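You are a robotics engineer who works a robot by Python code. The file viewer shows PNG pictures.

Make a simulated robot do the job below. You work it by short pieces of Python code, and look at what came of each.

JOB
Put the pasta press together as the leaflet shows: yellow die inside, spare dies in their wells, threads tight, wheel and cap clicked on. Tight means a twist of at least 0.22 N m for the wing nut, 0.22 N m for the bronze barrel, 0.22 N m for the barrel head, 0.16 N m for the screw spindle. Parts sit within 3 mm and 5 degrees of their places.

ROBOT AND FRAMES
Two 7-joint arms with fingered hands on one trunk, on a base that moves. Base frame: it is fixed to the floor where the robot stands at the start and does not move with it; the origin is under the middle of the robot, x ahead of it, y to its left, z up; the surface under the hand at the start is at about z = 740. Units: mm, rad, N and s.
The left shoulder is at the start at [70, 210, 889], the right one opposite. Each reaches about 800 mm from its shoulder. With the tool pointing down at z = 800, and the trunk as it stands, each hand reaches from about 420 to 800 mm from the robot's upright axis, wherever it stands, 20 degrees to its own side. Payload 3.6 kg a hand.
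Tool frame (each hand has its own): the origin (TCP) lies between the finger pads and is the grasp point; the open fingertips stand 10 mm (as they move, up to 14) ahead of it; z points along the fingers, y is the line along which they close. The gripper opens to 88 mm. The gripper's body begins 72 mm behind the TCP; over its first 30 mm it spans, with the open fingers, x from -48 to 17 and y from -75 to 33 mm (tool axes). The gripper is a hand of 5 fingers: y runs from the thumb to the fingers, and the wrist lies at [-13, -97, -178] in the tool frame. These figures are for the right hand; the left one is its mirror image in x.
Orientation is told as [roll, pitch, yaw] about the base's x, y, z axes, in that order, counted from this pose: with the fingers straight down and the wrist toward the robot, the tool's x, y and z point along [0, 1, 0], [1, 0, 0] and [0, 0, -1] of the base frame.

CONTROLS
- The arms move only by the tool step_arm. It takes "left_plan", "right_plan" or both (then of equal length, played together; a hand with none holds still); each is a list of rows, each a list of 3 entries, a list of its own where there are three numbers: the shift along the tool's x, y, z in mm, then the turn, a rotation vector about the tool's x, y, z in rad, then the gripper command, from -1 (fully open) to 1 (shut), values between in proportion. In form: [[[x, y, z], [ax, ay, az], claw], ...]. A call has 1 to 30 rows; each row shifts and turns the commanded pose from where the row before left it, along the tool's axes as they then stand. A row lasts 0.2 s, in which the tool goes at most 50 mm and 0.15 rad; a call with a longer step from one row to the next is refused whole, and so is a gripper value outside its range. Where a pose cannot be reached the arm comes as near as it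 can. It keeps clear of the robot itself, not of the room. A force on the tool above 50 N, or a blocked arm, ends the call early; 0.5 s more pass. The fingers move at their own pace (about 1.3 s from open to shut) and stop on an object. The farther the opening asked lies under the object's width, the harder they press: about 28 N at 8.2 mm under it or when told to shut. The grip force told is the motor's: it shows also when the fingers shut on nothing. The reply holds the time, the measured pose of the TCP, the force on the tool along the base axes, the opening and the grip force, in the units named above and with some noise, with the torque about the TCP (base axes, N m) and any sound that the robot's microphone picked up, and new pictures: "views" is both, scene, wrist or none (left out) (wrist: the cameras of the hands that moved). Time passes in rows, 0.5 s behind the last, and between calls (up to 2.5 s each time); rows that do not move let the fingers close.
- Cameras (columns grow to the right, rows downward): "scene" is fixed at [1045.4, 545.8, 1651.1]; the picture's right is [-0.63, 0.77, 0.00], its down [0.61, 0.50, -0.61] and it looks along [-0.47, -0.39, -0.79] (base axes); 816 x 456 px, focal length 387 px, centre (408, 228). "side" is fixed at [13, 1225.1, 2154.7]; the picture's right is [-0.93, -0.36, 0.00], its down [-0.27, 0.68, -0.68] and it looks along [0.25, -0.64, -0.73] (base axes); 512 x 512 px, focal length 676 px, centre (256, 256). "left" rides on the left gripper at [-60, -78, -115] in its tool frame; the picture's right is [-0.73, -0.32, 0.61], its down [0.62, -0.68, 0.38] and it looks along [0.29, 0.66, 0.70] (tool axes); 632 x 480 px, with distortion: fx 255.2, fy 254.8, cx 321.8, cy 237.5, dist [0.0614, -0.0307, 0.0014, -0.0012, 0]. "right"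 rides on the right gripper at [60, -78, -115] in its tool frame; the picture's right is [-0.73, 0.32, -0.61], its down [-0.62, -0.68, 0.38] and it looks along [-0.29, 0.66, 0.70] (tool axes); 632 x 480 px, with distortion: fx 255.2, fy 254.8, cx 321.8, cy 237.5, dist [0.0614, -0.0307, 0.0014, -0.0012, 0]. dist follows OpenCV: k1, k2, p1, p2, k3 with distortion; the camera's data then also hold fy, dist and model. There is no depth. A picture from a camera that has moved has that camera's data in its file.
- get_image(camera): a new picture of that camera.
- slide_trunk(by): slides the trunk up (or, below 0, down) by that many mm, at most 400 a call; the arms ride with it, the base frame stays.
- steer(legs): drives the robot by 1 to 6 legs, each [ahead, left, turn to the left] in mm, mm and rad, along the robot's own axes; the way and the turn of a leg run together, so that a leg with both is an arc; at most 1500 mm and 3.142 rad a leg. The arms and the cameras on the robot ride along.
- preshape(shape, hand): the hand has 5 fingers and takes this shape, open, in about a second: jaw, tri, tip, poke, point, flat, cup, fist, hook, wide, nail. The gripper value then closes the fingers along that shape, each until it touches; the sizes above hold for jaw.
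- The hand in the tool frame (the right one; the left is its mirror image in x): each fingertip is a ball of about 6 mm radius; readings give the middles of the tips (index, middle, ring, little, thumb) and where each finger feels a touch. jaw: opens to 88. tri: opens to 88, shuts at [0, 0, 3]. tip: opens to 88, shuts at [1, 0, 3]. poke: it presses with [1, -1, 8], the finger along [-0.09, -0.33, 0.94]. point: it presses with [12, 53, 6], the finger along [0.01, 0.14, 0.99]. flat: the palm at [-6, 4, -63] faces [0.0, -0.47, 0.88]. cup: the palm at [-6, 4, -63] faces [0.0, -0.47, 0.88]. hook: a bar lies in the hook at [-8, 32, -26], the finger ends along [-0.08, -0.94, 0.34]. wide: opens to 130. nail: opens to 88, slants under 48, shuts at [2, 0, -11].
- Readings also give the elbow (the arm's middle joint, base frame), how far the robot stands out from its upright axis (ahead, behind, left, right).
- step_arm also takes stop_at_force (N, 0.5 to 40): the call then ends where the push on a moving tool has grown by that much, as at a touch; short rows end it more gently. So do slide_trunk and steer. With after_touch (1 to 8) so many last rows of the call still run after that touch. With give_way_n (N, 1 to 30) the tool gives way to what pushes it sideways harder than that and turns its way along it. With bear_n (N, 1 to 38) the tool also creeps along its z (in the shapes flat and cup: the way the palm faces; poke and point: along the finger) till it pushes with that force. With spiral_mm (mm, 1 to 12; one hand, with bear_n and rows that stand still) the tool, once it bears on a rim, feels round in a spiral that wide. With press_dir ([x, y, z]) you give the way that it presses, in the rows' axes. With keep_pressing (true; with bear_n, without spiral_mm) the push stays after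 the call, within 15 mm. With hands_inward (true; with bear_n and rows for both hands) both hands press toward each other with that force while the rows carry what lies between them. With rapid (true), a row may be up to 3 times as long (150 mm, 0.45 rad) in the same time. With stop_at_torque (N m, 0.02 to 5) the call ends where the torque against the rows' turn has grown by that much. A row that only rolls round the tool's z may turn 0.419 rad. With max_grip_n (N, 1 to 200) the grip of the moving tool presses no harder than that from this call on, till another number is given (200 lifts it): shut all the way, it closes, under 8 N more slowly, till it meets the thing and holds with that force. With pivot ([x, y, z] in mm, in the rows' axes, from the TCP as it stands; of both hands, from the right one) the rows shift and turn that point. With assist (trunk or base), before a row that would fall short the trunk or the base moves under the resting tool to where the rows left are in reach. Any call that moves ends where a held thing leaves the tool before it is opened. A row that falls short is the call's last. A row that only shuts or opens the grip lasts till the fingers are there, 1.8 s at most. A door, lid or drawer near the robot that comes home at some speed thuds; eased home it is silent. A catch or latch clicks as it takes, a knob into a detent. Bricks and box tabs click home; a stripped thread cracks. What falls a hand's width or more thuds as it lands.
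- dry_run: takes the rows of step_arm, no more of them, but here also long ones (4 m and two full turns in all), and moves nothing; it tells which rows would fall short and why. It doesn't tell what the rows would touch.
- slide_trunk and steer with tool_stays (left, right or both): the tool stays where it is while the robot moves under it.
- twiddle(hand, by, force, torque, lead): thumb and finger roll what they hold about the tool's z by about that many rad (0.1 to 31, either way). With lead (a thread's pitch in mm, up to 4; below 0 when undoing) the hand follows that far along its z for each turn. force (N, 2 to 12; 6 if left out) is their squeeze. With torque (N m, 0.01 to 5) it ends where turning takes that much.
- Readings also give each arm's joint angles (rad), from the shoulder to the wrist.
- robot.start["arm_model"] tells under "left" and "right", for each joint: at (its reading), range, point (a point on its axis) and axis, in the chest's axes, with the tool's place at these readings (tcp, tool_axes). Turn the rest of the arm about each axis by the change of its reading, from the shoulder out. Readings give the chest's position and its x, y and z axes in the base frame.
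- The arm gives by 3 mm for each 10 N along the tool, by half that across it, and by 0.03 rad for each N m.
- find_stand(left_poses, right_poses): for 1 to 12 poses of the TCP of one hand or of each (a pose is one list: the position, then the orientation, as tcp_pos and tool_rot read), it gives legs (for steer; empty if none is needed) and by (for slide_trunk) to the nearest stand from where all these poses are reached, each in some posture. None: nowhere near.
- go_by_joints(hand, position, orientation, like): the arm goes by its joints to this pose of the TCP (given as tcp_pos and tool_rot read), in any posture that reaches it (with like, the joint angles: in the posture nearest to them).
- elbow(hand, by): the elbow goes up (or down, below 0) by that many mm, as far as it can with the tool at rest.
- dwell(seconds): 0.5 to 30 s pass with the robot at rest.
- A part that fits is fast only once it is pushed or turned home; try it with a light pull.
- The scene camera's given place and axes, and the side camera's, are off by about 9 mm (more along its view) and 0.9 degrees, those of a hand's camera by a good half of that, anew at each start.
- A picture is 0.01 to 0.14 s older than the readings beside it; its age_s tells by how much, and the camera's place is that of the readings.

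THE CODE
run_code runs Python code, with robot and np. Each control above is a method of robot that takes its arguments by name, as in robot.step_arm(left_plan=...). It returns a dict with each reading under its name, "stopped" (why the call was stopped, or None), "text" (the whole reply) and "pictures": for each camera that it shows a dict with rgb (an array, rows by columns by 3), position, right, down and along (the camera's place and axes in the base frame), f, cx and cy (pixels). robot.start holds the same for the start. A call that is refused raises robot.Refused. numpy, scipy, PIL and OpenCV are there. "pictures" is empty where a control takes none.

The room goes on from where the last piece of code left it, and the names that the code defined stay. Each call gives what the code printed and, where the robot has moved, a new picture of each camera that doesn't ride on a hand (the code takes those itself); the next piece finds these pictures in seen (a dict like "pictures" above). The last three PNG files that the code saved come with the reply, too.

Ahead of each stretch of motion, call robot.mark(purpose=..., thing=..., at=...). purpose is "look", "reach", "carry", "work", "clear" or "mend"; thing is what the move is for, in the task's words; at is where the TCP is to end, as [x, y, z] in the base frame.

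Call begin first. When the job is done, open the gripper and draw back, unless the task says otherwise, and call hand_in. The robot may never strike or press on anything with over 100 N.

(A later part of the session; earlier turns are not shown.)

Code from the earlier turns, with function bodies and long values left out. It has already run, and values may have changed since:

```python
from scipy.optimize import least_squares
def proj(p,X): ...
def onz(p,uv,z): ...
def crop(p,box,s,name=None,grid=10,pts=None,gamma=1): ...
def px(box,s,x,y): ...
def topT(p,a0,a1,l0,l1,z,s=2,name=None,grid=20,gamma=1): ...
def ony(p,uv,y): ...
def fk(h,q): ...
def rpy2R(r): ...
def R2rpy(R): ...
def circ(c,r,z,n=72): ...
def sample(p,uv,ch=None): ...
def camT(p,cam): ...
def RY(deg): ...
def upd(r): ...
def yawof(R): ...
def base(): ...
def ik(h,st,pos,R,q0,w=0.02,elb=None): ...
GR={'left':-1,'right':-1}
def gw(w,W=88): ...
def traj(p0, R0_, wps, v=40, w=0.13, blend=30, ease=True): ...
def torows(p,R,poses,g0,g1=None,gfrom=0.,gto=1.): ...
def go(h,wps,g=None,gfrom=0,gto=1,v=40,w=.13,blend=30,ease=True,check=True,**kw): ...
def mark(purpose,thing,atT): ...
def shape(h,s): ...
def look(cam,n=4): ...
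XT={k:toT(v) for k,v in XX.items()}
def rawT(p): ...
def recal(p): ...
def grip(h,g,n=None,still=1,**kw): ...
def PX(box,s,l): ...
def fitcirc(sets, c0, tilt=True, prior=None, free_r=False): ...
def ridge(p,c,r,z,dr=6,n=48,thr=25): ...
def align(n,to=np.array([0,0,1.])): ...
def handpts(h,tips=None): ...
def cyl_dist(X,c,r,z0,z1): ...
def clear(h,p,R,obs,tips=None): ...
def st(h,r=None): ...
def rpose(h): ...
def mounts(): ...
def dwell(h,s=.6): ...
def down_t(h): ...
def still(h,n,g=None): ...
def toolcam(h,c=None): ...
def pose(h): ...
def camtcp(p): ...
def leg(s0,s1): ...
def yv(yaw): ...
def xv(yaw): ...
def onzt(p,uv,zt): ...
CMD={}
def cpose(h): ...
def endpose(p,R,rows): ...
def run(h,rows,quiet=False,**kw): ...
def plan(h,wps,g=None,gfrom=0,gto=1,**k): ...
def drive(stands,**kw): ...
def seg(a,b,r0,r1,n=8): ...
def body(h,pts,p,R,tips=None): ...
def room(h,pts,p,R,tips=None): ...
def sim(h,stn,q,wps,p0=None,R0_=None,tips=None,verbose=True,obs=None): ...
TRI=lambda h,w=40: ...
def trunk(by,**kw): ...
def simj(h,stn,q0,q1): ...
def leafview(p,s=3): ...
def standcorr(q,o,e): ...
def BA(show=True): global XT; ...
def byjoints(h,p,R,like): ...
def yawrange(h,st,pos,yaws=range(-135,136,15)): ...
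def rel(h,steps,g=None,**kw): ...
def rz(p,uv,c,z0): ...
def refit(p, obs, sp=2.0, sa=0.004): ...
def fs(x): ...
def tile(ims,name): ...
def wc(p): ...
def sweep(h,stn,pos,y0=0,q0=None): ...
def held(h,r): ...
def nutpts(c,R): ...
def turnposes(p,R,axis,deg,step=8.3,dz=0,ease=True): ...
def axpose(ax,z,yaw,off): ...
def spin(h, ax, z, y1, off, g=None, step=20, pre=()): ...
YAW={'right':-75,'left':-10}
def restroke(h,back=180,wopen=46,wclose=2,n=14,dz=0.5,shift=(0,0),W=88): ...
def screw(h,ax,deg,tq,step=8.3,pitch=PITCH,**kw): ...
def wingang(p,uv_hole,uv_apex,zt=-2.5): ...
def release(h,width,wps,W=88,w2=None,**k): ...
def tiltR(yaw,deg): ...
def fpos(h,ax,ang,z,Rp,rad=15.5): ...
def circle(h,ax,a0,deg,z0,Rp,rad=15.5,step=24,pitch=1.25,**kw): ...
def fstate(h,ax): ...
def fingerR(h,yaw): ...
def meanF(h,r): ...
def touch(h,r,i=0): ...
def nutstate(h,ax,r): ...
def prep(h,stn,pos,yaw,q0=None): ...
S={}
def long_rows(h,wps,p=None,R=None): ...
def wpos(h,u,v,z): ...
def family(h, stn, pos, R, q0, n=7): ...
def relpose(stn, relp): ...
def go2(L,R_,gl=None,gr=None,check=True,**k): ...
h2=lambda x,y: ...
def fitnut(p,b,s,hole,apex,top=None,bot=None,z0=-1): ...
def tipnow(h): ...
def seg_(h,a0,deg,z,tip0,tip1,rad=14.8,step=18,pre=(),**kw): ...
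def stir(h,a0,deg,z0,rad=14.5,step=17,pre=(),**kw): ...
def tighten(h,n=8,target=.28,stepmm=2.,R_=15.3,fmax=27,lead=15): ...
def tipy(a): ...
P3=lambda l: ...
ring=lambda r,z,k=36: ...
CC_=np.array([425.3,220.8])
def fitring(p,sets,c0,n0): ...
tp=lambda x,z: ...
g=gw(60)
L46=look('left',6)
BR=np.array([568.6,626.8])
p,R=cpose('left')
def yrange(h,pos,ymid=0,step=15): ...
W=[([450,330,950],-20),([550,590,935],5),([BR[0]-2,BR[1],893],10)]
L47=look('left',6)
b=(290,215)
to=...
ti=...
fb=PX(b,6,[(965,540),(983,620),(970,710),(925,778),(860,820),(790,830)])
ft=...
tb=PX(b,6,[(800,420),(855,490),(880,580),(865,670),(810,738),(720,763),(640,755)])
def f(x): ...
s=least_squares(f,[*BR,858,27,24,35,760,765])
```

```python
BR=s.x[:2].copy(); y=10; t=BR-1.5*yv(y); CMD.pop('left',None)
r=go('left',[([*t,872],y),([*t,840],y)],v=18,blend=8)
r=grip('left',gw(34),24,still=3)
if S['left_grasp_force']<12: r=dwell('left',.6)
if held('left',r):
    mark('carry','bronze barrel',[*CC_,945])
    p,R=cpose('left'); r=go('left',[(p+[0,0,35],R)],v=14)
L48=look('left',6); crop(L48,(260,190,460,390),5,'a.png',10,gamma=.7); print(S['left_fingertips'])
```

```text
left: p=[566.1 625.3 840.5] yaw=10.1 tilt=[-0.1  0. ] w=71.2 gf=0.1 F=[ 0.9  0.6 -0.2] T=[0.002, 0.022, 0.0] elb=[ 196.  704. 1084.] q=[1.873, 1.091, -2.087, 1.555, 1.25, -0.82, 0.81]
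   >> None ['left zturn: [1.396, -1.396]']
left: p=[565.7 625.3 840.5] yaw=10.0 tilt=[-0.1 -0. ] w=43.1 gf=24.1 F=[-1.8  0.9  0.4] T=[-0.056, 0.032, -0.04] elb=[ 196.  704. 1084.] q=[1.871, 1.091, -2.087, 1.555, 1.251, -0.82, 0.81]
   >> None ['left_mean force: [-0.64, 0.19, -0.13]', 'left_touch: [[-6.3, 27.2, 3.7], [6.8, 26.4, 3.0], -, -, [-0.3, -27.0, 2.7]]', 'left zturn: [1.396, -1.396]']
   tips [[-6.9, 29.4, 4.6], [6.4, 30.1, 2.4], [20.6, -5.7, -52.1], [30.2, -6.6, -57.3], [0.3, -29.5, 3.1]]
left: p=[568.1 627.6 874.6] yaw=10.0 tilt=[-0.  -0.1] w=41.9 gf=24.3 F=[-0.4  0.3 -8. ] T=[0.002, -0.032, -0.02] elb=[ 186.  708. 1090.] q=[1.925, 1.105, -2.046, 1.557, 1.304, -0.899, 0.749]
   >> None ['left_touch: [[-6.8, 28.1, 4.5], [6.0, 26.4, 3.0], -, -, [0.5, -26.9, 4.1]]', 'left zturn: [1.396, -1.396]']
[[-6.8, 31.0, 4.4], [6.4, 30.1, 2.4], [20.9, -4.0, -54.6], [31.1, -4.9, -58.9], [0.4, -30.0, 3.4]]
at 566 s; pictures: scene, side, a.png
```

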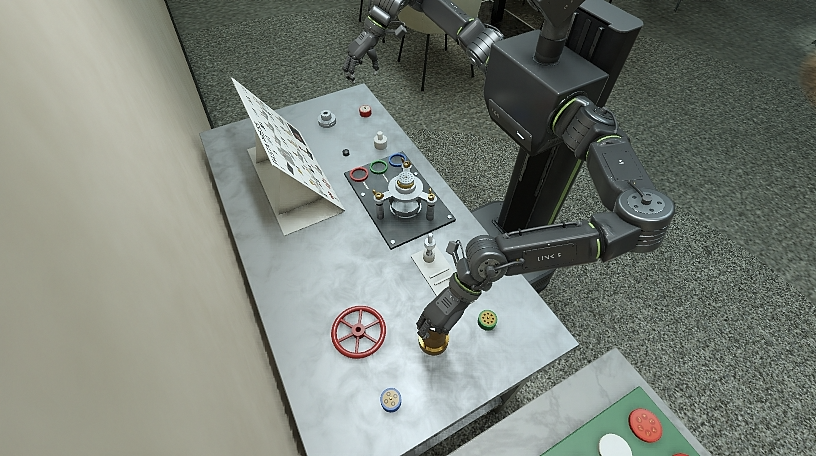

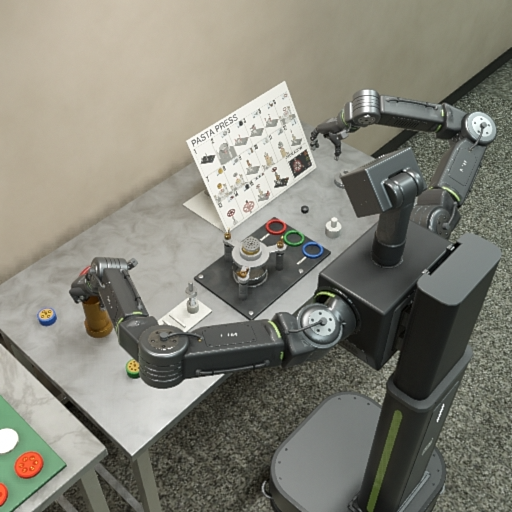

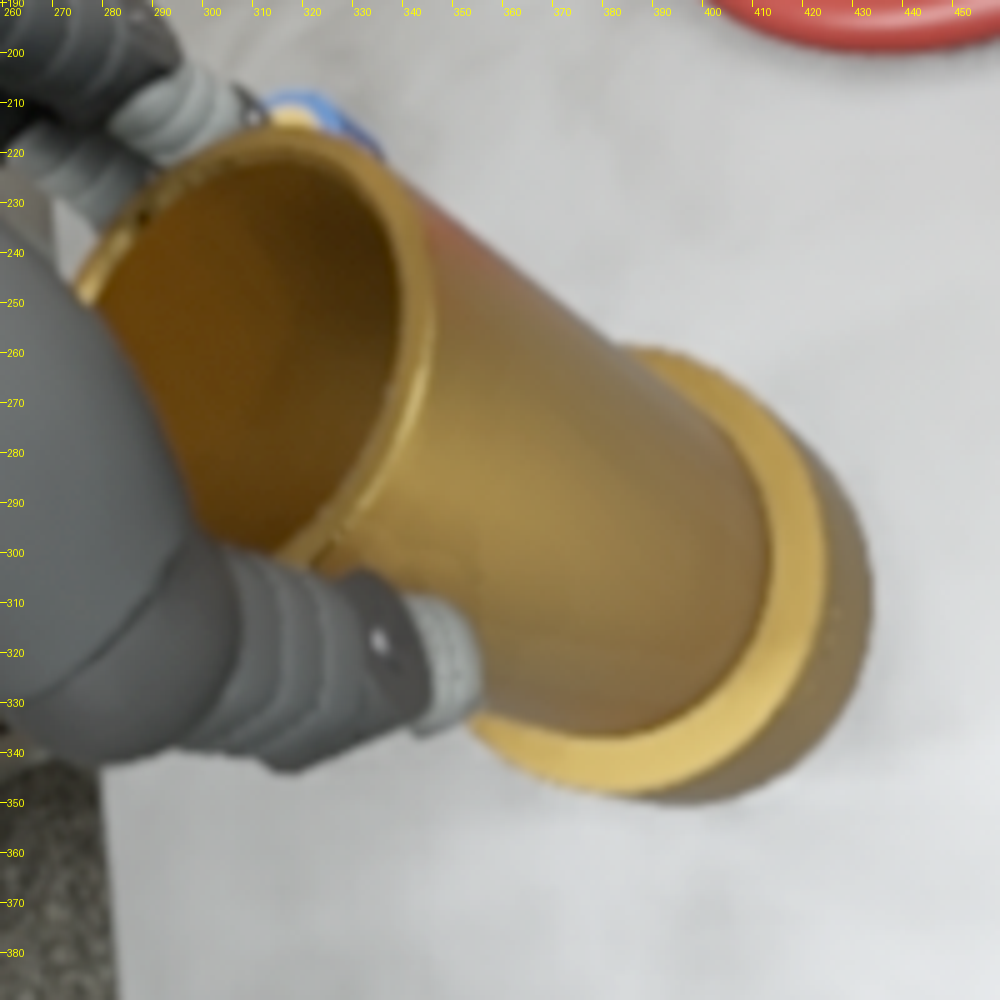

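```python
def fitbarrel(p,b,s,to,ti,fb,ft,z0=-16):
    pc,Rc=camtcp(p); P=lambda l:PX(b,s,l)
    c,n=fitcirc([(p,P(to),28.1,0),(p,P(ti),23.7,0),(p,P(fb),34.8,-118.3),(p,P(ft),34.8,-95.1)],pc+Rc[:,2]*z0,tilt=True,prior=5)
    print('top tool',((c-pc)@Rc).round(1),'foot tool',((c-118.3*n-pc)@Rc).round(1),'foot',(c-118.3*n).round(1)); return c,n
fitbarrel(L48,(260,190),5,[(290,127),(350,142),(405,195),(432,280),(428,380),(395,470),(340,545),(75,280),(130,200),(210,148)],[(280,158),(340,175),(385,230),(402,310),(390,400),(355,480),(300,540),(95,305),(150,222),(215,175)],[(850,490),(875,590),(860,690),(810,760),(740,798),(690,806)],[(640,344),(720,370),(790,440),(825,550),(810,650),(755,735),(680,782),(600,793),(520,770),(470,725)])
y=58; t2=np.array([424.9,219.0])-1.5*yv(y)
W=[([560,605,975],12),([500,410,1003],30),([*t2,1003],y),([*t2,988],y)]
r=go('left',W,v=32,blend=45,g=gw(30),max_grip_n=28)
L49=look('left',6); crop(L49,(260,190,480,410),5,'a.png',10,gamma=.8); print(S['left_fingertips'])
```

```text
centre [570.64 627.   891.71] tilt deg [-0.2 -0.5] dr [0. 0. 0. 0.] rms 0.38
top tool [ -0.8   2.  -16.7] foot tool [  0.7   2.7 101.6] foot [571.  628.1 773.4]
left: p=[425.3 216.7 987.2] yaw=57.7 tilt=[-0.1  0.4] w=39.6 gf=28.4 F=[ 0.2  0.1 -8.4] T=[-0.011, -0.026, 0.01] elb=[ 212.  363. 1291.] q=[2.571, -0.194, -2.272, 1.611, 2.196, -1.401, 2.239]
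   >> None ['left_touch: [[-6.6, 28.1, 4.1], [7.2, 27.0, 4.1], -, -, [-0.9, -26.4, 3.2]]', 'left zturn: [3.316, 0.0]']
[[-8.1, 30.3, 4.3], [7.2, 30.4, 3.8], [20.9, -4.0, -54.6], [31.1, -4.9, -58.9], [0.4, -30.0, 3.4]]
at 571 s; pictures: scene, side, a.png
```

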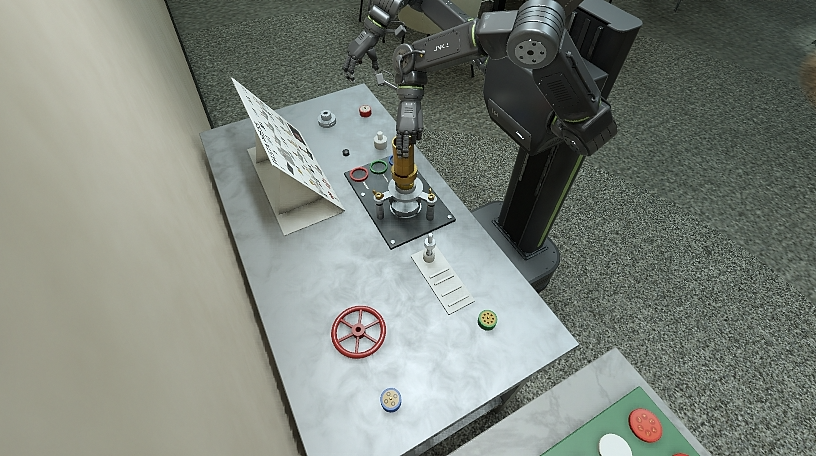

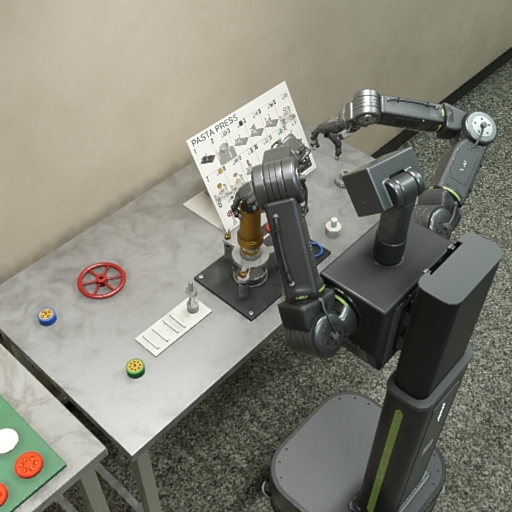

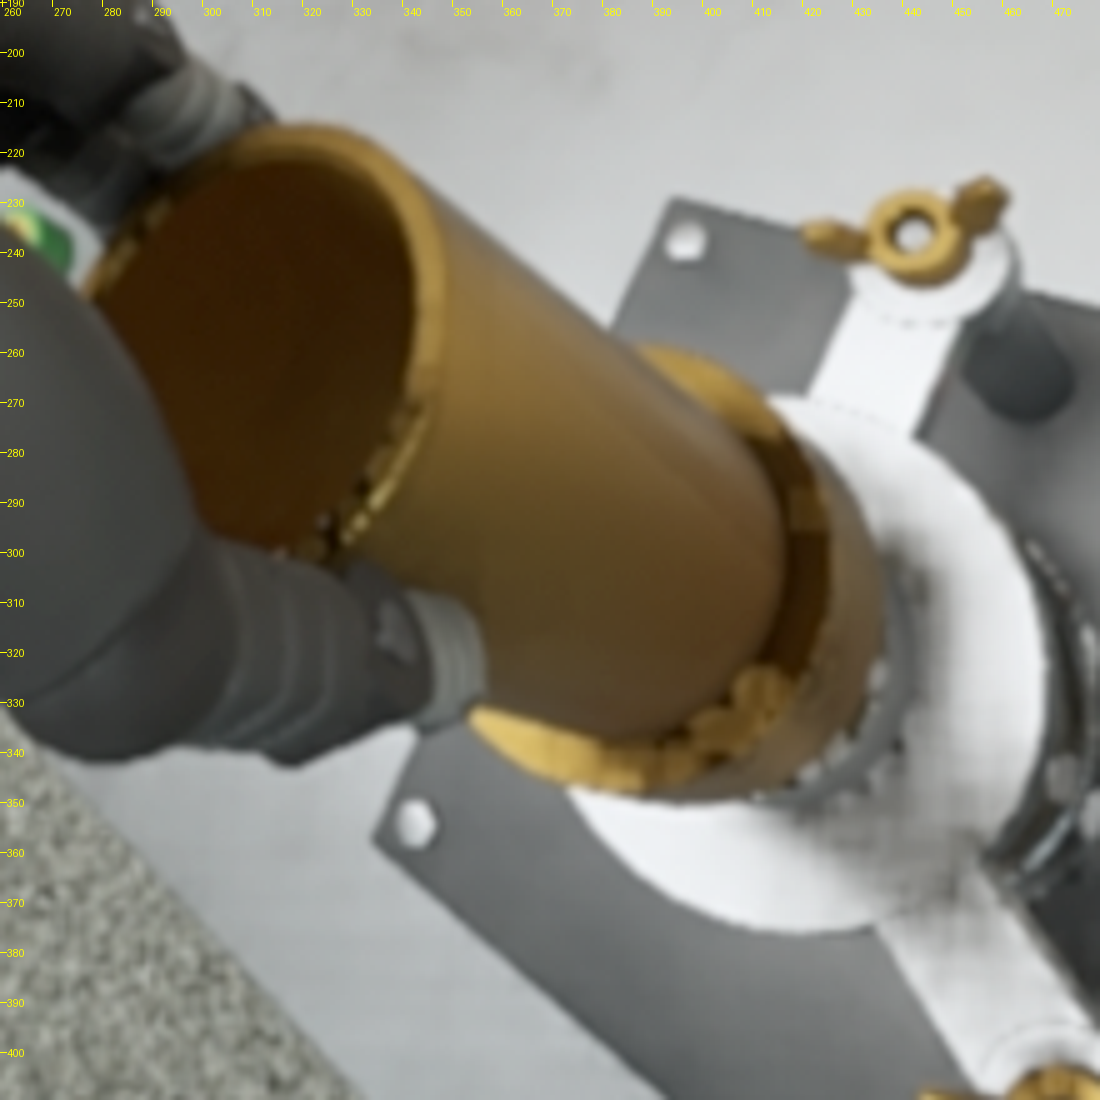

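```python
b=(300,225)
co=PX(b,8,[(680,230),(770,285),(835,365),(868,480),(862,600),(820,720),(750,805),(660,855),(560,865)]); c46,_=fitcirc([(L46,co,30.2,0)],[*CC_,855.5],tilt=False,prior=.01,free_r=True)
print('collar foot',rz(L46,PX(b,8,[(880,385),(925,470),(942,570),(925,690),(870,790),(780,865),(670,887)]),c46,839))
print('disc',rz(L46,PX(b,8,[(460,180),(560,125),(680,100),(800,105),(920,145),(1000,195),(390,1000)]),c46,839))
b=(260,190)
cb_,n=fitbarrel(L49,b,5,[(305,124),(365,140),(415,195),(443,280),(438,380),(405,470),(350,545),(85,285),(140,205),(225,147)],[(290,158),(350,172),(398,228),(415,310),(400,400),(365,480),(310,540),(100,305),(160,222),(225,178)],[(862,490),(888,590),(872,690),(820,760),(750,798),(690,808)],[(655,344),(735,372),(800,440),(833,550),(818,650),(765,735),(690,782),(610,793),(525,768),(472,722)])
dsc=PX(b,5,[(780,395),(850,410),(915,437),(985,505),(1035,600),(1047,700),(1025,800),(975,868),(875,925),(800,933),(700,915),(620,860),(570,790)])
cdisc,_=fitcirc([(L49,dsc,50,0)],[*CC_,839.5],tilt=False,prior=.01,free_r=True)
fitcirc([(L49,dsc,50,0)],[*CC_,839.5],tilt=False,prior=10)
print('nut F',onz(L49,px(b,5,915,235),850.5),'bolts',onz(L49,PX(b,5,[(686,240),(416,823)]),754.1),XT['bFL'],XT['bNL'])
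```

```text
centre [424.95 218.56 855.5 ] tilt deg [-0.  0.] dr [-0.04] rms 0.26
collar foot (array([ 29.5, 836.3]), np.float64(0.33))
disc (array([ 49.8, 838.7]), np.float64(1.81))
centre [ 427.82  216.95 1001.96] tilt deg [ 0.6 -0.7] dr [0. 0. 0. 0.] rms 0.39
top tool [ -1.7   2.  -15.7] foot tool [ -0.5   2.1 102.6] foot [426.6 218.5 883.7]
centre [423.79 219.04 839.5 ] tilt deg [-0.  0.] dr [-0.46] rms 0.26
centre [423.73 219.99 837.14] tilt deg [-0.  0.] dr [0.] rms 0.27
nut F [508.13 218.8  850.5 ] bolts [[519.28 320.77 754.1 ]
 [329.76 319.69 754.1 ]] [520.13 321.54 754.09] [330.5  320.75 754.08]
at 571 s; pictures: none, as the robot has not moved
```

```python
d=np.array([-2.8,1.0]); CMD.pop('left',None)
r=rel('left',[[*(d*.6),-3],[*d,-7]]+[[*d,-z] for z in (12,17,21,24,26.5,28.5,30.5,32.5,34.5,36.5,38.5,40.5,42.5,44.5,46.5,48.5)],stop_at_force=5)
L50=look('left',6); crop(L50,(260,190,480,410),5,'a.png',10,gamma=.8); print(S['left_fingertips'])
```

```text
left: p=[421.6 220.6 949.4] yaw=57.7 tilt=[-0.1  0.5] w=39.6 gf=27.6 F=[ 1.5  0.8 -6. ] T=[0.011, -0.028, -0.07] elb=[ 242.  372. 1269.] q=[2.452, -0.159, -2.222, 1.67, 2.065, -1.414, 2.372]
   >> stopped in row 16 (left hand): the force on the tool changed by as much as was asked; the commanded pose now lies on the row's line, as far along as the tool got ['left_touch: [[-7.7, 27.3, 3.1], [7.1, 26.9, 4.3], -, -, [1.2, -26.5, 2.1]]', 'left zturn: [3.491, -0.175]', "stopped in row 16 (left hand): the force on the tool changed by as much as was asked; the commanded pose now lies on the row's line, as far along as the tool got"]
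[[-7.0, 29.3, 3.2], [8.4, 29.9, 3.5], [20.9, -4.0, -54.6], [31.1, -4.9, -58.9], [1.6, -30.4, 2.3]]
at 575 s; pictures: scene, side, a.png
```

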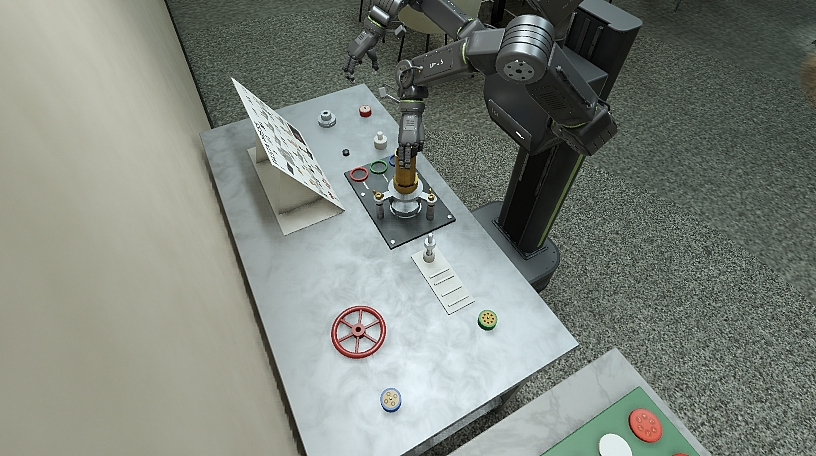

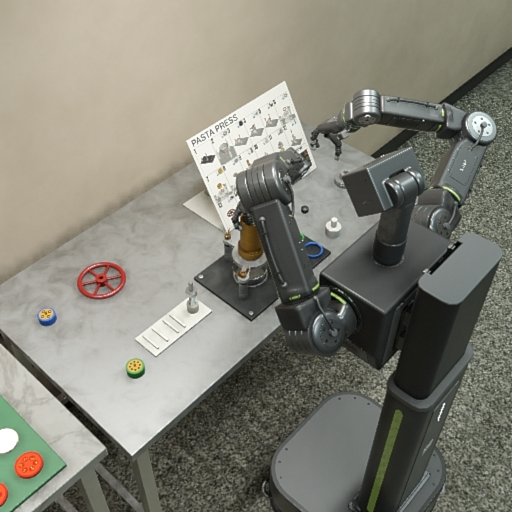

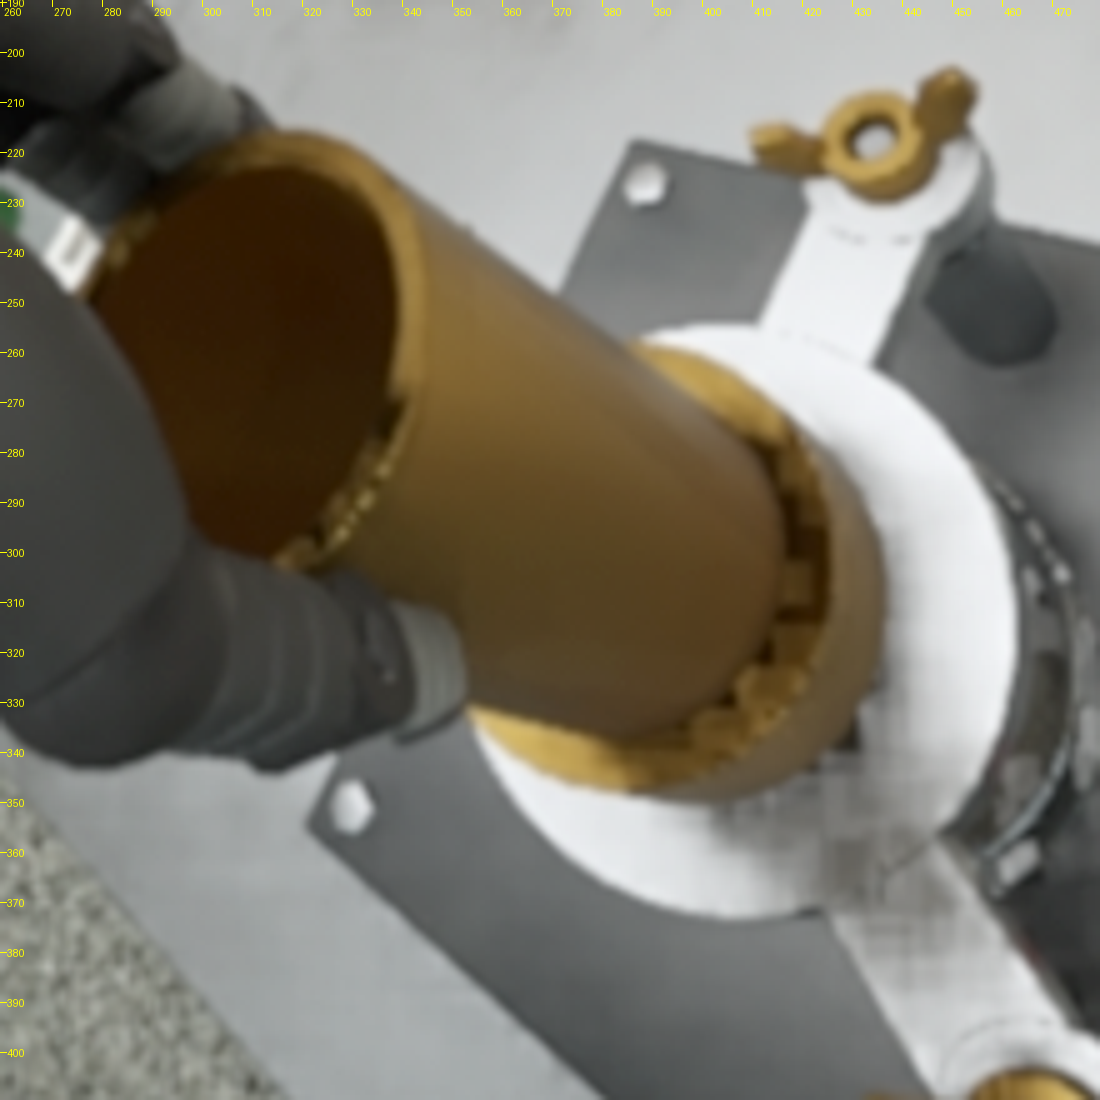

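```python
import inspect, datetime
st('left'); print(YAW,GR,CMD.keys())
```

```text
left: p=[421.6 220.6 949.4] yaw=57.7 tilt=[-0.1  0.5] w=39.6 gf=27.6 F=[ 1.5  0.8 -6. ] T=[0.011, -0.028, -0.07] elb=[ 242.  372. 1269.] q=[2.452, -0.159, -2.222, 1.67, 2.065, -1.414, 2.372]
{'right': np.float64(-69.33481985834263), 'left': -10} {'left': 0.31818181818181823, 'right': -0.3181818181818181} dict_keys(['right'])
at 575 s; pictures: none, as the robot has not moved
```

```python
pl=look('left'); ps=look('scene'); pd=look('side'); pr=look('right')
c=np.array([425,220.8,880.])
u=proj(ps,c); u2=proj(pd,c); print(u,u2)
u=np.ravel(u).astype(int);u2=np.ravel(u2).astype(int)
tile([crop(ps,(u[0]-45,u[1]-55,u[0]+45,u[1]+45),7),crop(pd,(u2[0]-45,u2[1]-55,u2[0]+45,u2[1]+45),7)],'a.png')
tile([crop(pl,(200,130,560,450),2,grid=50),crop(pr,(0,0,632,480),1,grid=50)],'b.png')
```

```text
[[405.05 175.78]] [[250.35 241.59]]
at 575 s; pictures: a.png, b.png
```

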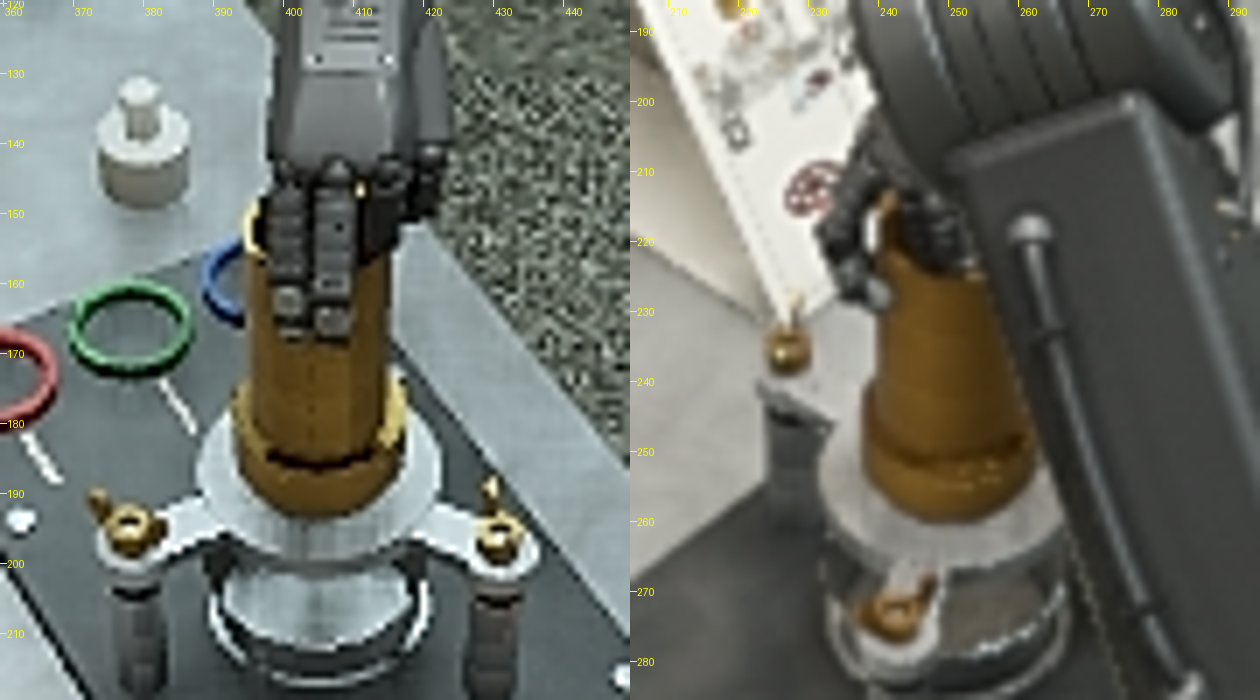

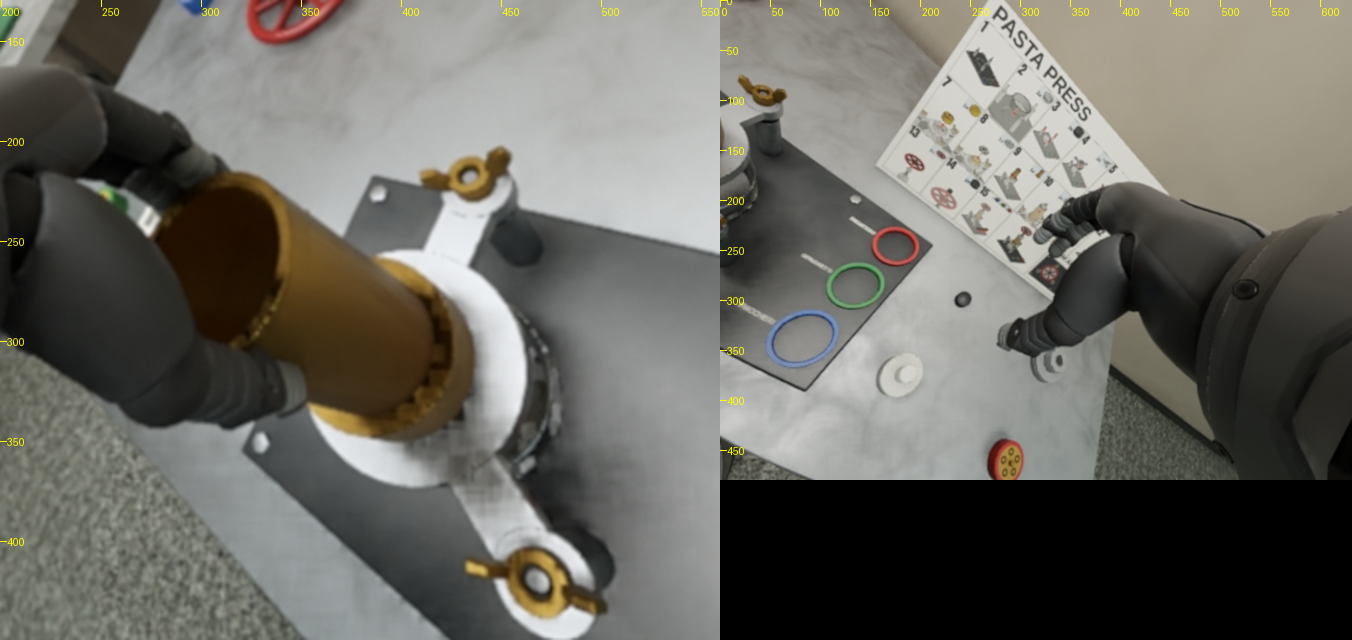

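```python
YAW['left']=57.7
p,R=cpose('left'); axB=(p+R@np.array([0,1.0,0]))[:2]; print(axB)
mark('work','bronze barrel',[p[0],p[1],945])
r=screw('left',axB,180,.25,pitch=0,bear_n=3)
print(r['text'])
```

```text
[422.18 221.41]
left: p=[424.6 219.9 948.1] yaw=-121.9 tilt=[ 0.6 -0.8] w=39.5 gf=28.3 F=[ 5.7 -3.  -4.7] T=[0.017, -0.015, 0.04] elb=[ 326.  546. 1099.] q=[1.74, 0.422, -1.564, 1.525, 2.279, -1.306, -1.086]
   >> None ['left_touch: [[-5.5, 28.4, 3.7], [6.2, 27.2, 3.4], -, -, [0.6, -28.2, 2.0]]', 'left zturn: [0.349, -3.316]']
   tips [[-7.1, 30.9, 3.5], [7.7, 29.4, 4.6], [20.9, -4.0, -54.6], [31.1, -4.9, -58.9], [1.6, -30.4, 2.3]] turned 179.6 yaw -121.9
t: 580.3
left_tcp_pos: [475.5, 49.9, 947.7]
left_tool_rot: [0.015, -0.007, -2.503]
left_wrist_force: [4.2, -4.9, -4.7]
left_ft_torque: [0.01, -0.02, 0.04]
left_gripper_width: 39.5
left_grasp_force: 28.3
left_shape: tri
left_fingertips: [[-7.1, 30.9, 3.5], [7.7, 29.4, 4.6], [20.9, -4.0, -54.6], [31.1, -4.9, -58.9], [1.6, -30.4, 2.3]]
left_touch: [[-5.5, 28.4, 3.7], [6.2, 27.2, 3.4], -, -, [0.6, -28.2, 2.0]]
left_joint angles: [1.74, 0.422, -1.564, 1.525, 2.279, -1.306, -1.086]
left_elbow: [503.0, 388.9, 1098.8]
right_tcp_pos: [357.2, -207.9, 1029.5]
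right_tool_rot: [0.005, 0.0, -0.375]
right_wrist_force: [0.1, 0.4, 0.7]
right_ft_torque: [-0.02, -0.01, -0.01]
right_gripper_width: 59.4
right_grasp_force: 0.1
right_shape: tri
right_fingertips: [[7.5, 34.3, 3.4], [-8.2, 35.2, 4.2], [-20.6, -4.4, -46.5], [-31.1, -6.8, -51.6], [-1.1, -36.1, 2.9]]
right_joint angles: [2.567, 1.337, -2.079, 2.192, 1.534, -1.389, 0.848]
right_elbow: [2.8, -290.2, 1122.5]
left joints allow a turn about the tool's z of: [0.349, -3.316]
trunk travel left (down, up): [-586.0, 354.0]
robot x, y, heading: [56.4, 229.8, -0.372]
stands out: [576.0, 267.0, 370.0, 575.0]
chest position: [58.0, 224.3, 1051.0]
chest axes: [[0.9339, -0.3576, -0.0041], [0.3576, 0.9339, 0.0017], [0.0032, -0.003, 1.0]]
at 580 s; pictures: scene, side
```

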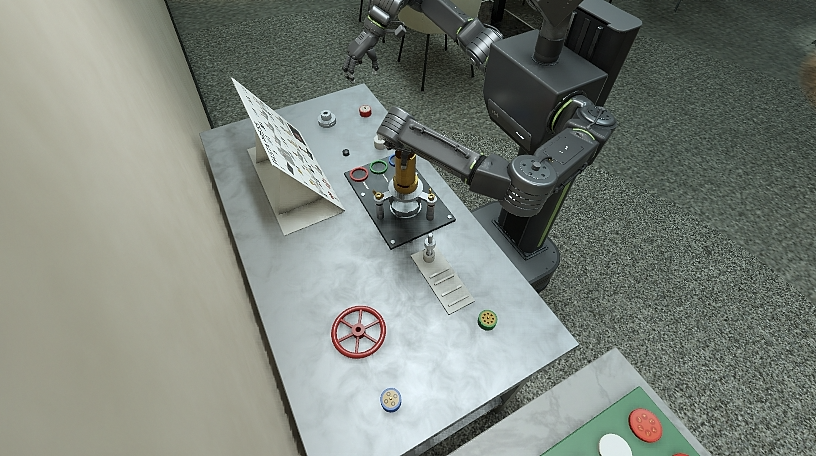

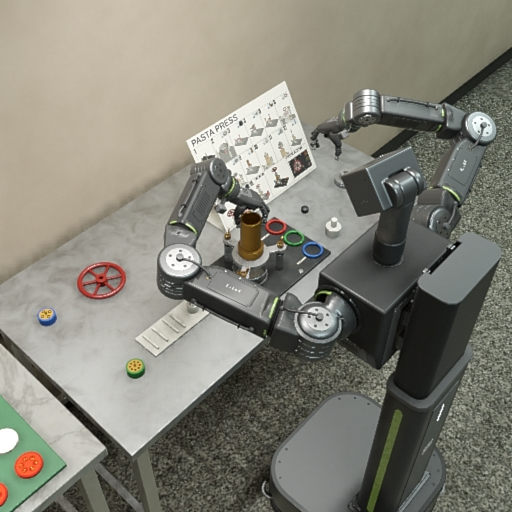

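```python
axB=np.array([424.1,219.9])
p,R=cpose('left')
r=restroke('left',back=180,wopen=72,wclose=30,n=14,dz=0,shift=tuple(np.array([422.0,220.8])-p[:2]))
print(S['left_fingertips'])
if r and held('left',r):
    r=screw('left',axB,180,.22,pitch=0,bear_n=3)
```

```text
left: p=[418.1 221.5 947.5] yaw=58.0 tilt=[ 0.4 -0.7] w=48.1 gf=13.7 F=[ 0.4  0.5 -0.2] T=[0.011, -0.028, -0.02] elb=[ 243.  379. 1269.] q=[2.438, -0.133, -2.203, 1.698, 2.037, -1.412, 2.41]
   >> None ['left_mean force: [0.35, 0.86, -0.15]', 'left_touch: [[-7.2, 28.1, 4.3], [7.1, 27.0, 2.6], -, -, [-0.8, -25.7, 3.4]]', 'left zturn: [3.491, -0.175]']
[[-7.3, 32.1, 4.8], [7.1, 30.5, 3.5], [21.5, -5.6, -51.7], [30.4, -6.5, -57.1], [-0.4, -29.2, 2.9]]
left: p=[426.3 217.7 945.1] yaw=-122.0 tilt=[-0.4  0.6] w=46.9 gf=14.5 F=[ 3.9 -3.   1.4] T=[0.0, 0.0, 0.04] elb=[ 326.  536. 1097.] q=[1.726, 0.393, -1.557, 1.484, 2.269, -1.342, -1.08]
   >> None ['left_touch: [[-7.2, 28.0, 4.3], [7.0, 25.4, 2.4], -, -, [-0.2, -25.6, 1.8]]', 'left zturn: [0.349, -3.142]']
   tips [[-7.3, 32.1, 4.8], [7.6, 29.5, 3.0], [20.4, -4.0, -54.7], [31.6, -3.7, -60.3], [-0.5, -29.7, 2.2]] turned 180.1 yaw -122.0
at 592 s; pictures: scene, side
```

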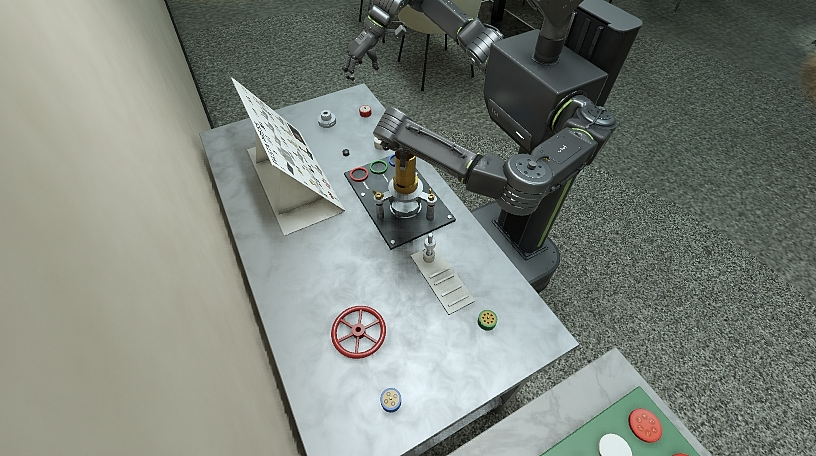

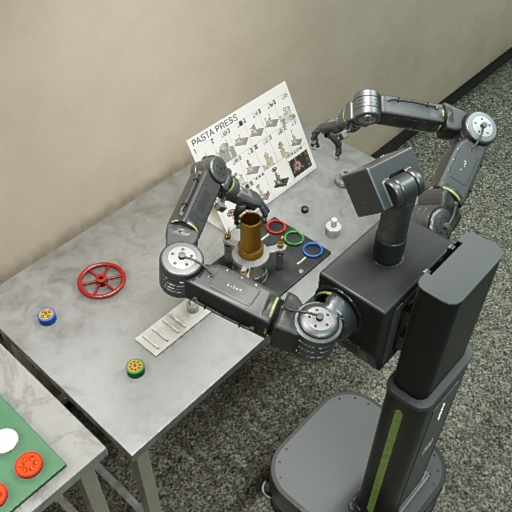

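```python
def strokes(h,ax,p58,nmax,tq,back=180,wopen=72,wclose=30,n=14,dz=0.6):
    for k in range(nmax):
        p,R=cpose(h)
        r=restroke(h,back=back,wopen=wopen,wclose=wclose,n=n,dz=dz,shift=tuple(np.array(p58)-p[:2]))
        if not(r and held(h,r)): print('not held'); return r
        r=screw(h,ax,back,tq,pitch=0,bear_n=3)
        if r is None or r['stopped']: return r
    return r
r=strokes('left',axB,[422.5,220.8],2,.22)
```

```text
left: p=[421.5 221.2 945.5] yaw=57.9 tilt=[-0.8  0.7] w=48.3 gf=13.9 F=[-1.  -0.1 -0.2] T=[-0.03, 0.021, -0.03] elb=[ 242.  372. 1270.] q=[2.443, -0.162, -2.232, 1.665, 2.072, -1.41, 2.363]
   >> None ['left_mean force: [-1.16, -0.02, 0.13]', 'left_touch: [[-6.2, 26.8, 1.9], [6.2, 25.2, 3.2], -, -, [-1.6, -27.7, 2.7]]', 'left zturn: [3.491, -0.175]']
left: p=[425.8 218.5 942.2] yaw=-122.1 tilt=[ 0.9 -0.8] w=46.3 gf=13.9 F=[-0.2 -5.   3.7] T=[-0.033, 0.03, 0.08] elb=[ 323.  543. 1096.] q=[1.735, 0.415, -1.576, 1.511, 2.278, -1.299, -1.105]
   >> None ['left_touch: [[-7.4, 27.8, 3.1], [6.6, 27.4, 3.8], -, -, [0.2, -27.2, 1.6]]', 'left zturn: [0.349, -3.316]']
   tips [[-7.6, 31.4, 2.8], [7.7, 29.9, 3.9], [20.1, -3.4, -55.4], [31.2, -5.3, -59.2], [-0.5, -30.8, 2.4]] turned 180.0 yaw -122.0
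left: p=[421.3 222.2 941.5] yaw=58.0 tilt=[ 0.2 -0.7] w=48.2 gf=14.2 F=[-1.5 -1.1  0.1] T=[-0.037, -0.015, 0.04] elb=[ 249.  384. 1266.] q=[2.417, -0.129, -2.206, 1.691, 2.023, -1.412, 2.41]
   >> None ['left_mean force: [-1.41, -0.46, 0.51]', 'left_touch: [[-6.4, 25.4, 2.1], [6.3, 25.3, 3.7], -, -, [-0.4, -28.6, 3.6]]', 'left zturn: [3.491, -0.175]']
left: p=[424.3 218.8 940.3] yaw=-121.7 tilt=[-0.4  0.7] w=47.6 gf=14.0 F=[-0.6 -4.8  2.9] T=[-0.02, 0.024, 0.04] elb=[ 325.  536. 1094.] q=[1.721, 0.398, -1.566, 1.491, 2.269, -1.33, -1.082]
   >> None ['left_touch: [[-7.2, 27.7, 2.3], [7.5, 26.9, 3.3], -, -, [1.1, -26.8, 3.1]]', 'left zturn: [0.349, -3.142]']
   tips [[-7.2, 30.6, 2.6], [7.3, 30.1, 2.7], [21.1, -4.7, -54.1], [30.8, -5.7, -58.7], [2.0, -31.4, 2.7]] turned 179.7 yaw -121.7
at 614 s; pictures: scene, side
```

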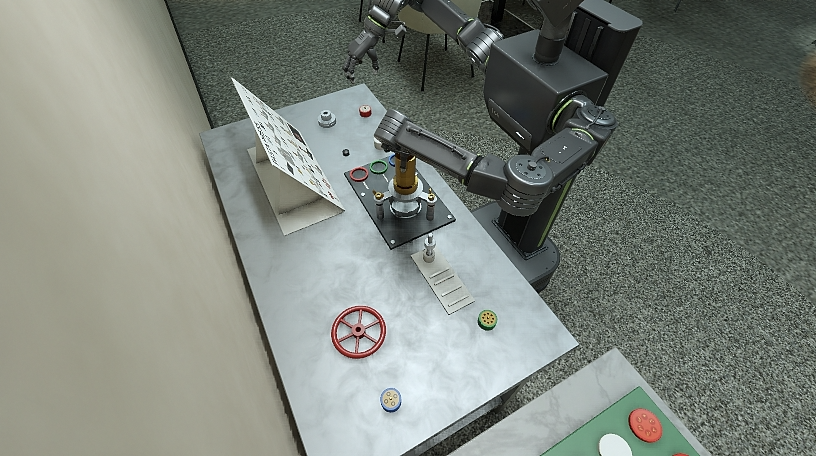

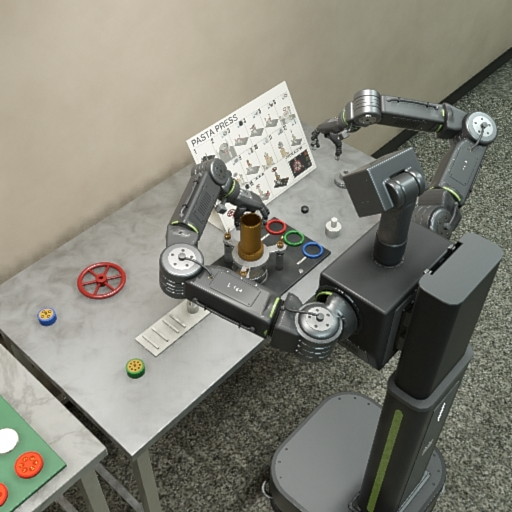

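```python
pl2=look('left'); ps2=look('scene'); pd2=look('side')
tile([crop(ps,(380,150,430,205),10),crop(ps2,(380,150,430,205),10)],'a.png')
tile([crop(pl2,(240,170,520,420),3,grid=20),crop(pd2,(225,200,280,280),9)],'b.png')
```

```text
at 614 s; pictures: a.png, b.png
```

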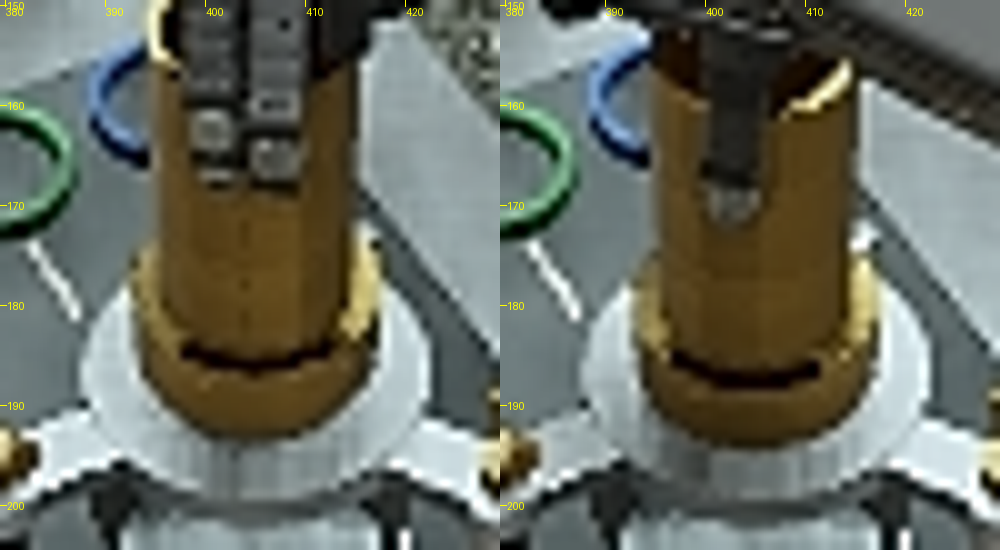

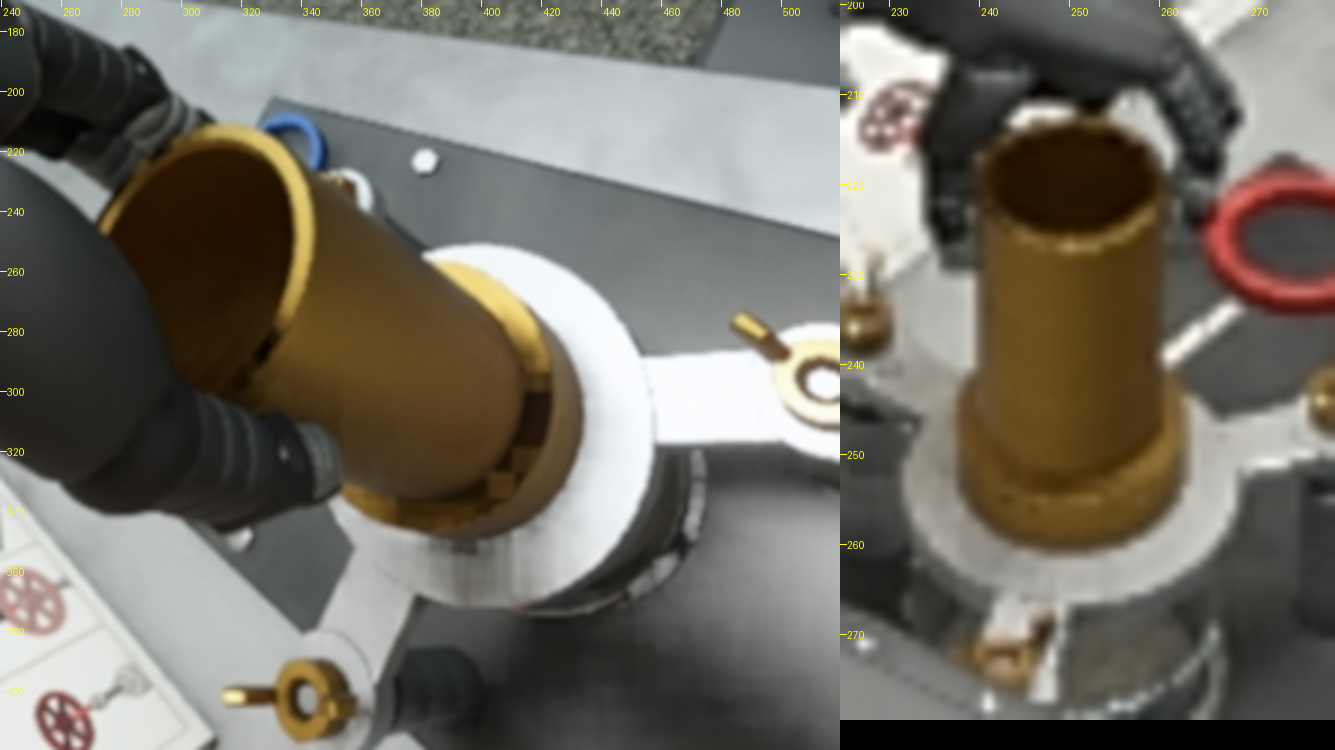

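```python
r=strokes('left',axB,[422.7,220.8],3,.22,dz=1.0)
```

```text
left: p=[423.6 221.  939.4] yaw=58.0 tilt=[-1.   0.9] w=49.0 gf=13.6 F=[-1.4 -1.9 -0.1] T=[-0.007, 0.019, 0.05] elb=[ 248.  372. 1263.] q=[2.424, -0.169, -2.239, 1.655, 2.061, -1.41, 2.365]
   >> None ['left_mean force: [-1.85, -1.13, 0.05]', 'left_touch: [[-7.6, 24.7, 4.3], [5.8, 25.1, 3.2], -, -, [-0.2, -30.4, 3.4]]', 'left zturn: [3.491, -0.175]']
left: p=[425.1 219.2 936.8] yaw=-122.0 tilt=[ 0.3 -0.8] w=47.4 gf=14.3 F=[-6.1 -3.3  3.4] T=[-0.031, 0.052, 0.01] elb=[ 327.  543. 1094.] q=[1.728, 0.414, -1.59, 1.508, 2.285, -1.292, -1.114]
   >> None ['left_touch: [[-7.0, 27.0, 3.0], [6.0, 26.6, 2.7], -, -, [-0.3, -27.0, 2.4]]', 'left zturn: [0.349, -3.316]']
   tips [[-8.7, 31.2, 3.5], [7.7, 29.8, 2.7], [21.1, -3.8, -55.1], [30.4, -5.1, -59.3], [0.6, -31.1, 1.8]] turned 180.2 yaw -121.9
left: p=[423.7 221.1 936.4] yaw=57.9 tilt=[ 0.5 -0.9] w=47.9 gf=13.7 F=[-1.  -2.3  0.5] T=[-0.041, -0.005, 0.03] elb=[ 253.  382. 1260.] q=[2.402, -0.131, -2.206, 1.693, 2.004, -1.405, 2.426]
   >> None ['left_mean force: [-2.54, -1.51, -0.07]', 'left_touch: [[-6.7, 25.5, 4.2], [5.6, 24.3, 2.7], [21.8, 13.7, -24.1], -, [-1.1, -29.2, 2.5]]', 'left zturn: [3.491, -0.175]']
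left: p=[425.8 218.8 934.9] yaw=-117.8 tilt=[-0.6  0.8] w=47.2 gf=14.0 F=[-2.3 -3.5  0.2] T=[0.009, 0.004, 0.21] elb=[ 323.  544. 1097.] q=[1.726, 0.419, -1.587, 1.529, 2.251, -1.272, -1.016]
   >> stopped in row 23 (left hand): the torque grew by the amount asked; the commanded pose is now the measured one ['left_touch: [[-7.3, 27.1, 2.9], [6.5, 25.3, 2.9], -, -, [-1.4, -27.1, 2.6]]', 'left zturn: [0.349, -3.142]', 'stopped in row 23 (left hand): the torque grew by the amount asked; the commanded pose is now the measured one']
   tips [[-7.9, 30.2, 3.4], [8.3, 29.0, 2.9], [22.3, -2.4, -54.9], [31.3, -3.7, -59.4], [0.3, -31.3, 3.3]] turned 175.8 yaw -117.7
at 636 s; pictures: scene, side
```

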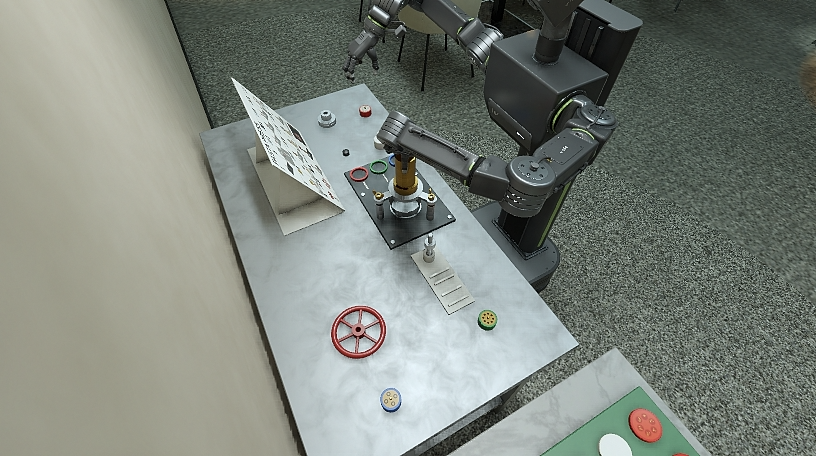

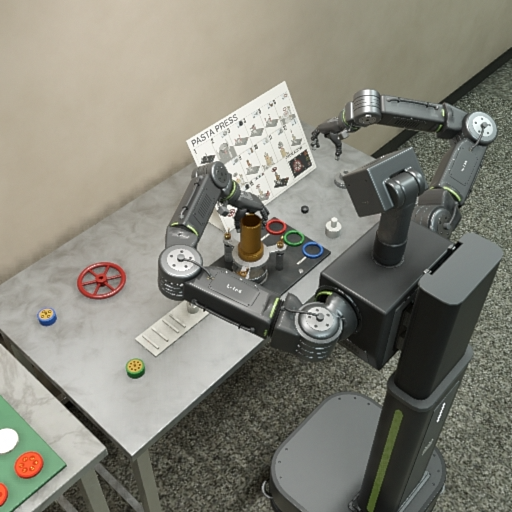

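```python
p,R=cpose('left')
r=screw('left',p[:2],14,.12,step=1.5,pitch=0)
print([l for l in r['text'].split('\n') if 'torque' in l or 'sound' in l or 'hear' in l])
```

```text
left: p=[425.3 218.3 935.2] yaw=-120.6 tilt=[-0.7  0.8] w=47.2 gf=13.9 F=[-1.  -2.7  0.5] T=[-0.009, -0.004, 0.29] elb=[ 325.  539. 1104.] q=[1.77, 0.4, -1.646, 1.503, 2.321, -1.276, -1.096]
   >> stopped in row 4 (left hand): the torque grew by the amount asked; the commanded pose is now the measured one ['left_touch: [[-8.6, 27.3, 3.0], [5.6, 25.6, 2.5], -, -, [-1.4, -28.3, 3.5]]', 'left zturn: [0.349, -3.142]', 'stopped in row 4 (left hand): the torque grew by the amount asked; the commanded pose is now the measured one']
   tips [[-7.9, 30.2, 3.4], [7.8, 29.2, 3.4], [22.3, -2.4, -54.9], [31.3, -3.7, -59.4], [-1.0, -30.6, 3.1]] turned 2.8 yaw -120.5
['left_ft_torque: [-0.01, 0.0, 0.29]', 'right_ft_torque: [0.02, 0.0, 0.0]', 'stopped in row 4 (left hand): the torque grew by the amount asked; the commanded pose is now the measured one']
at 638 s; pictures: scene, side
```

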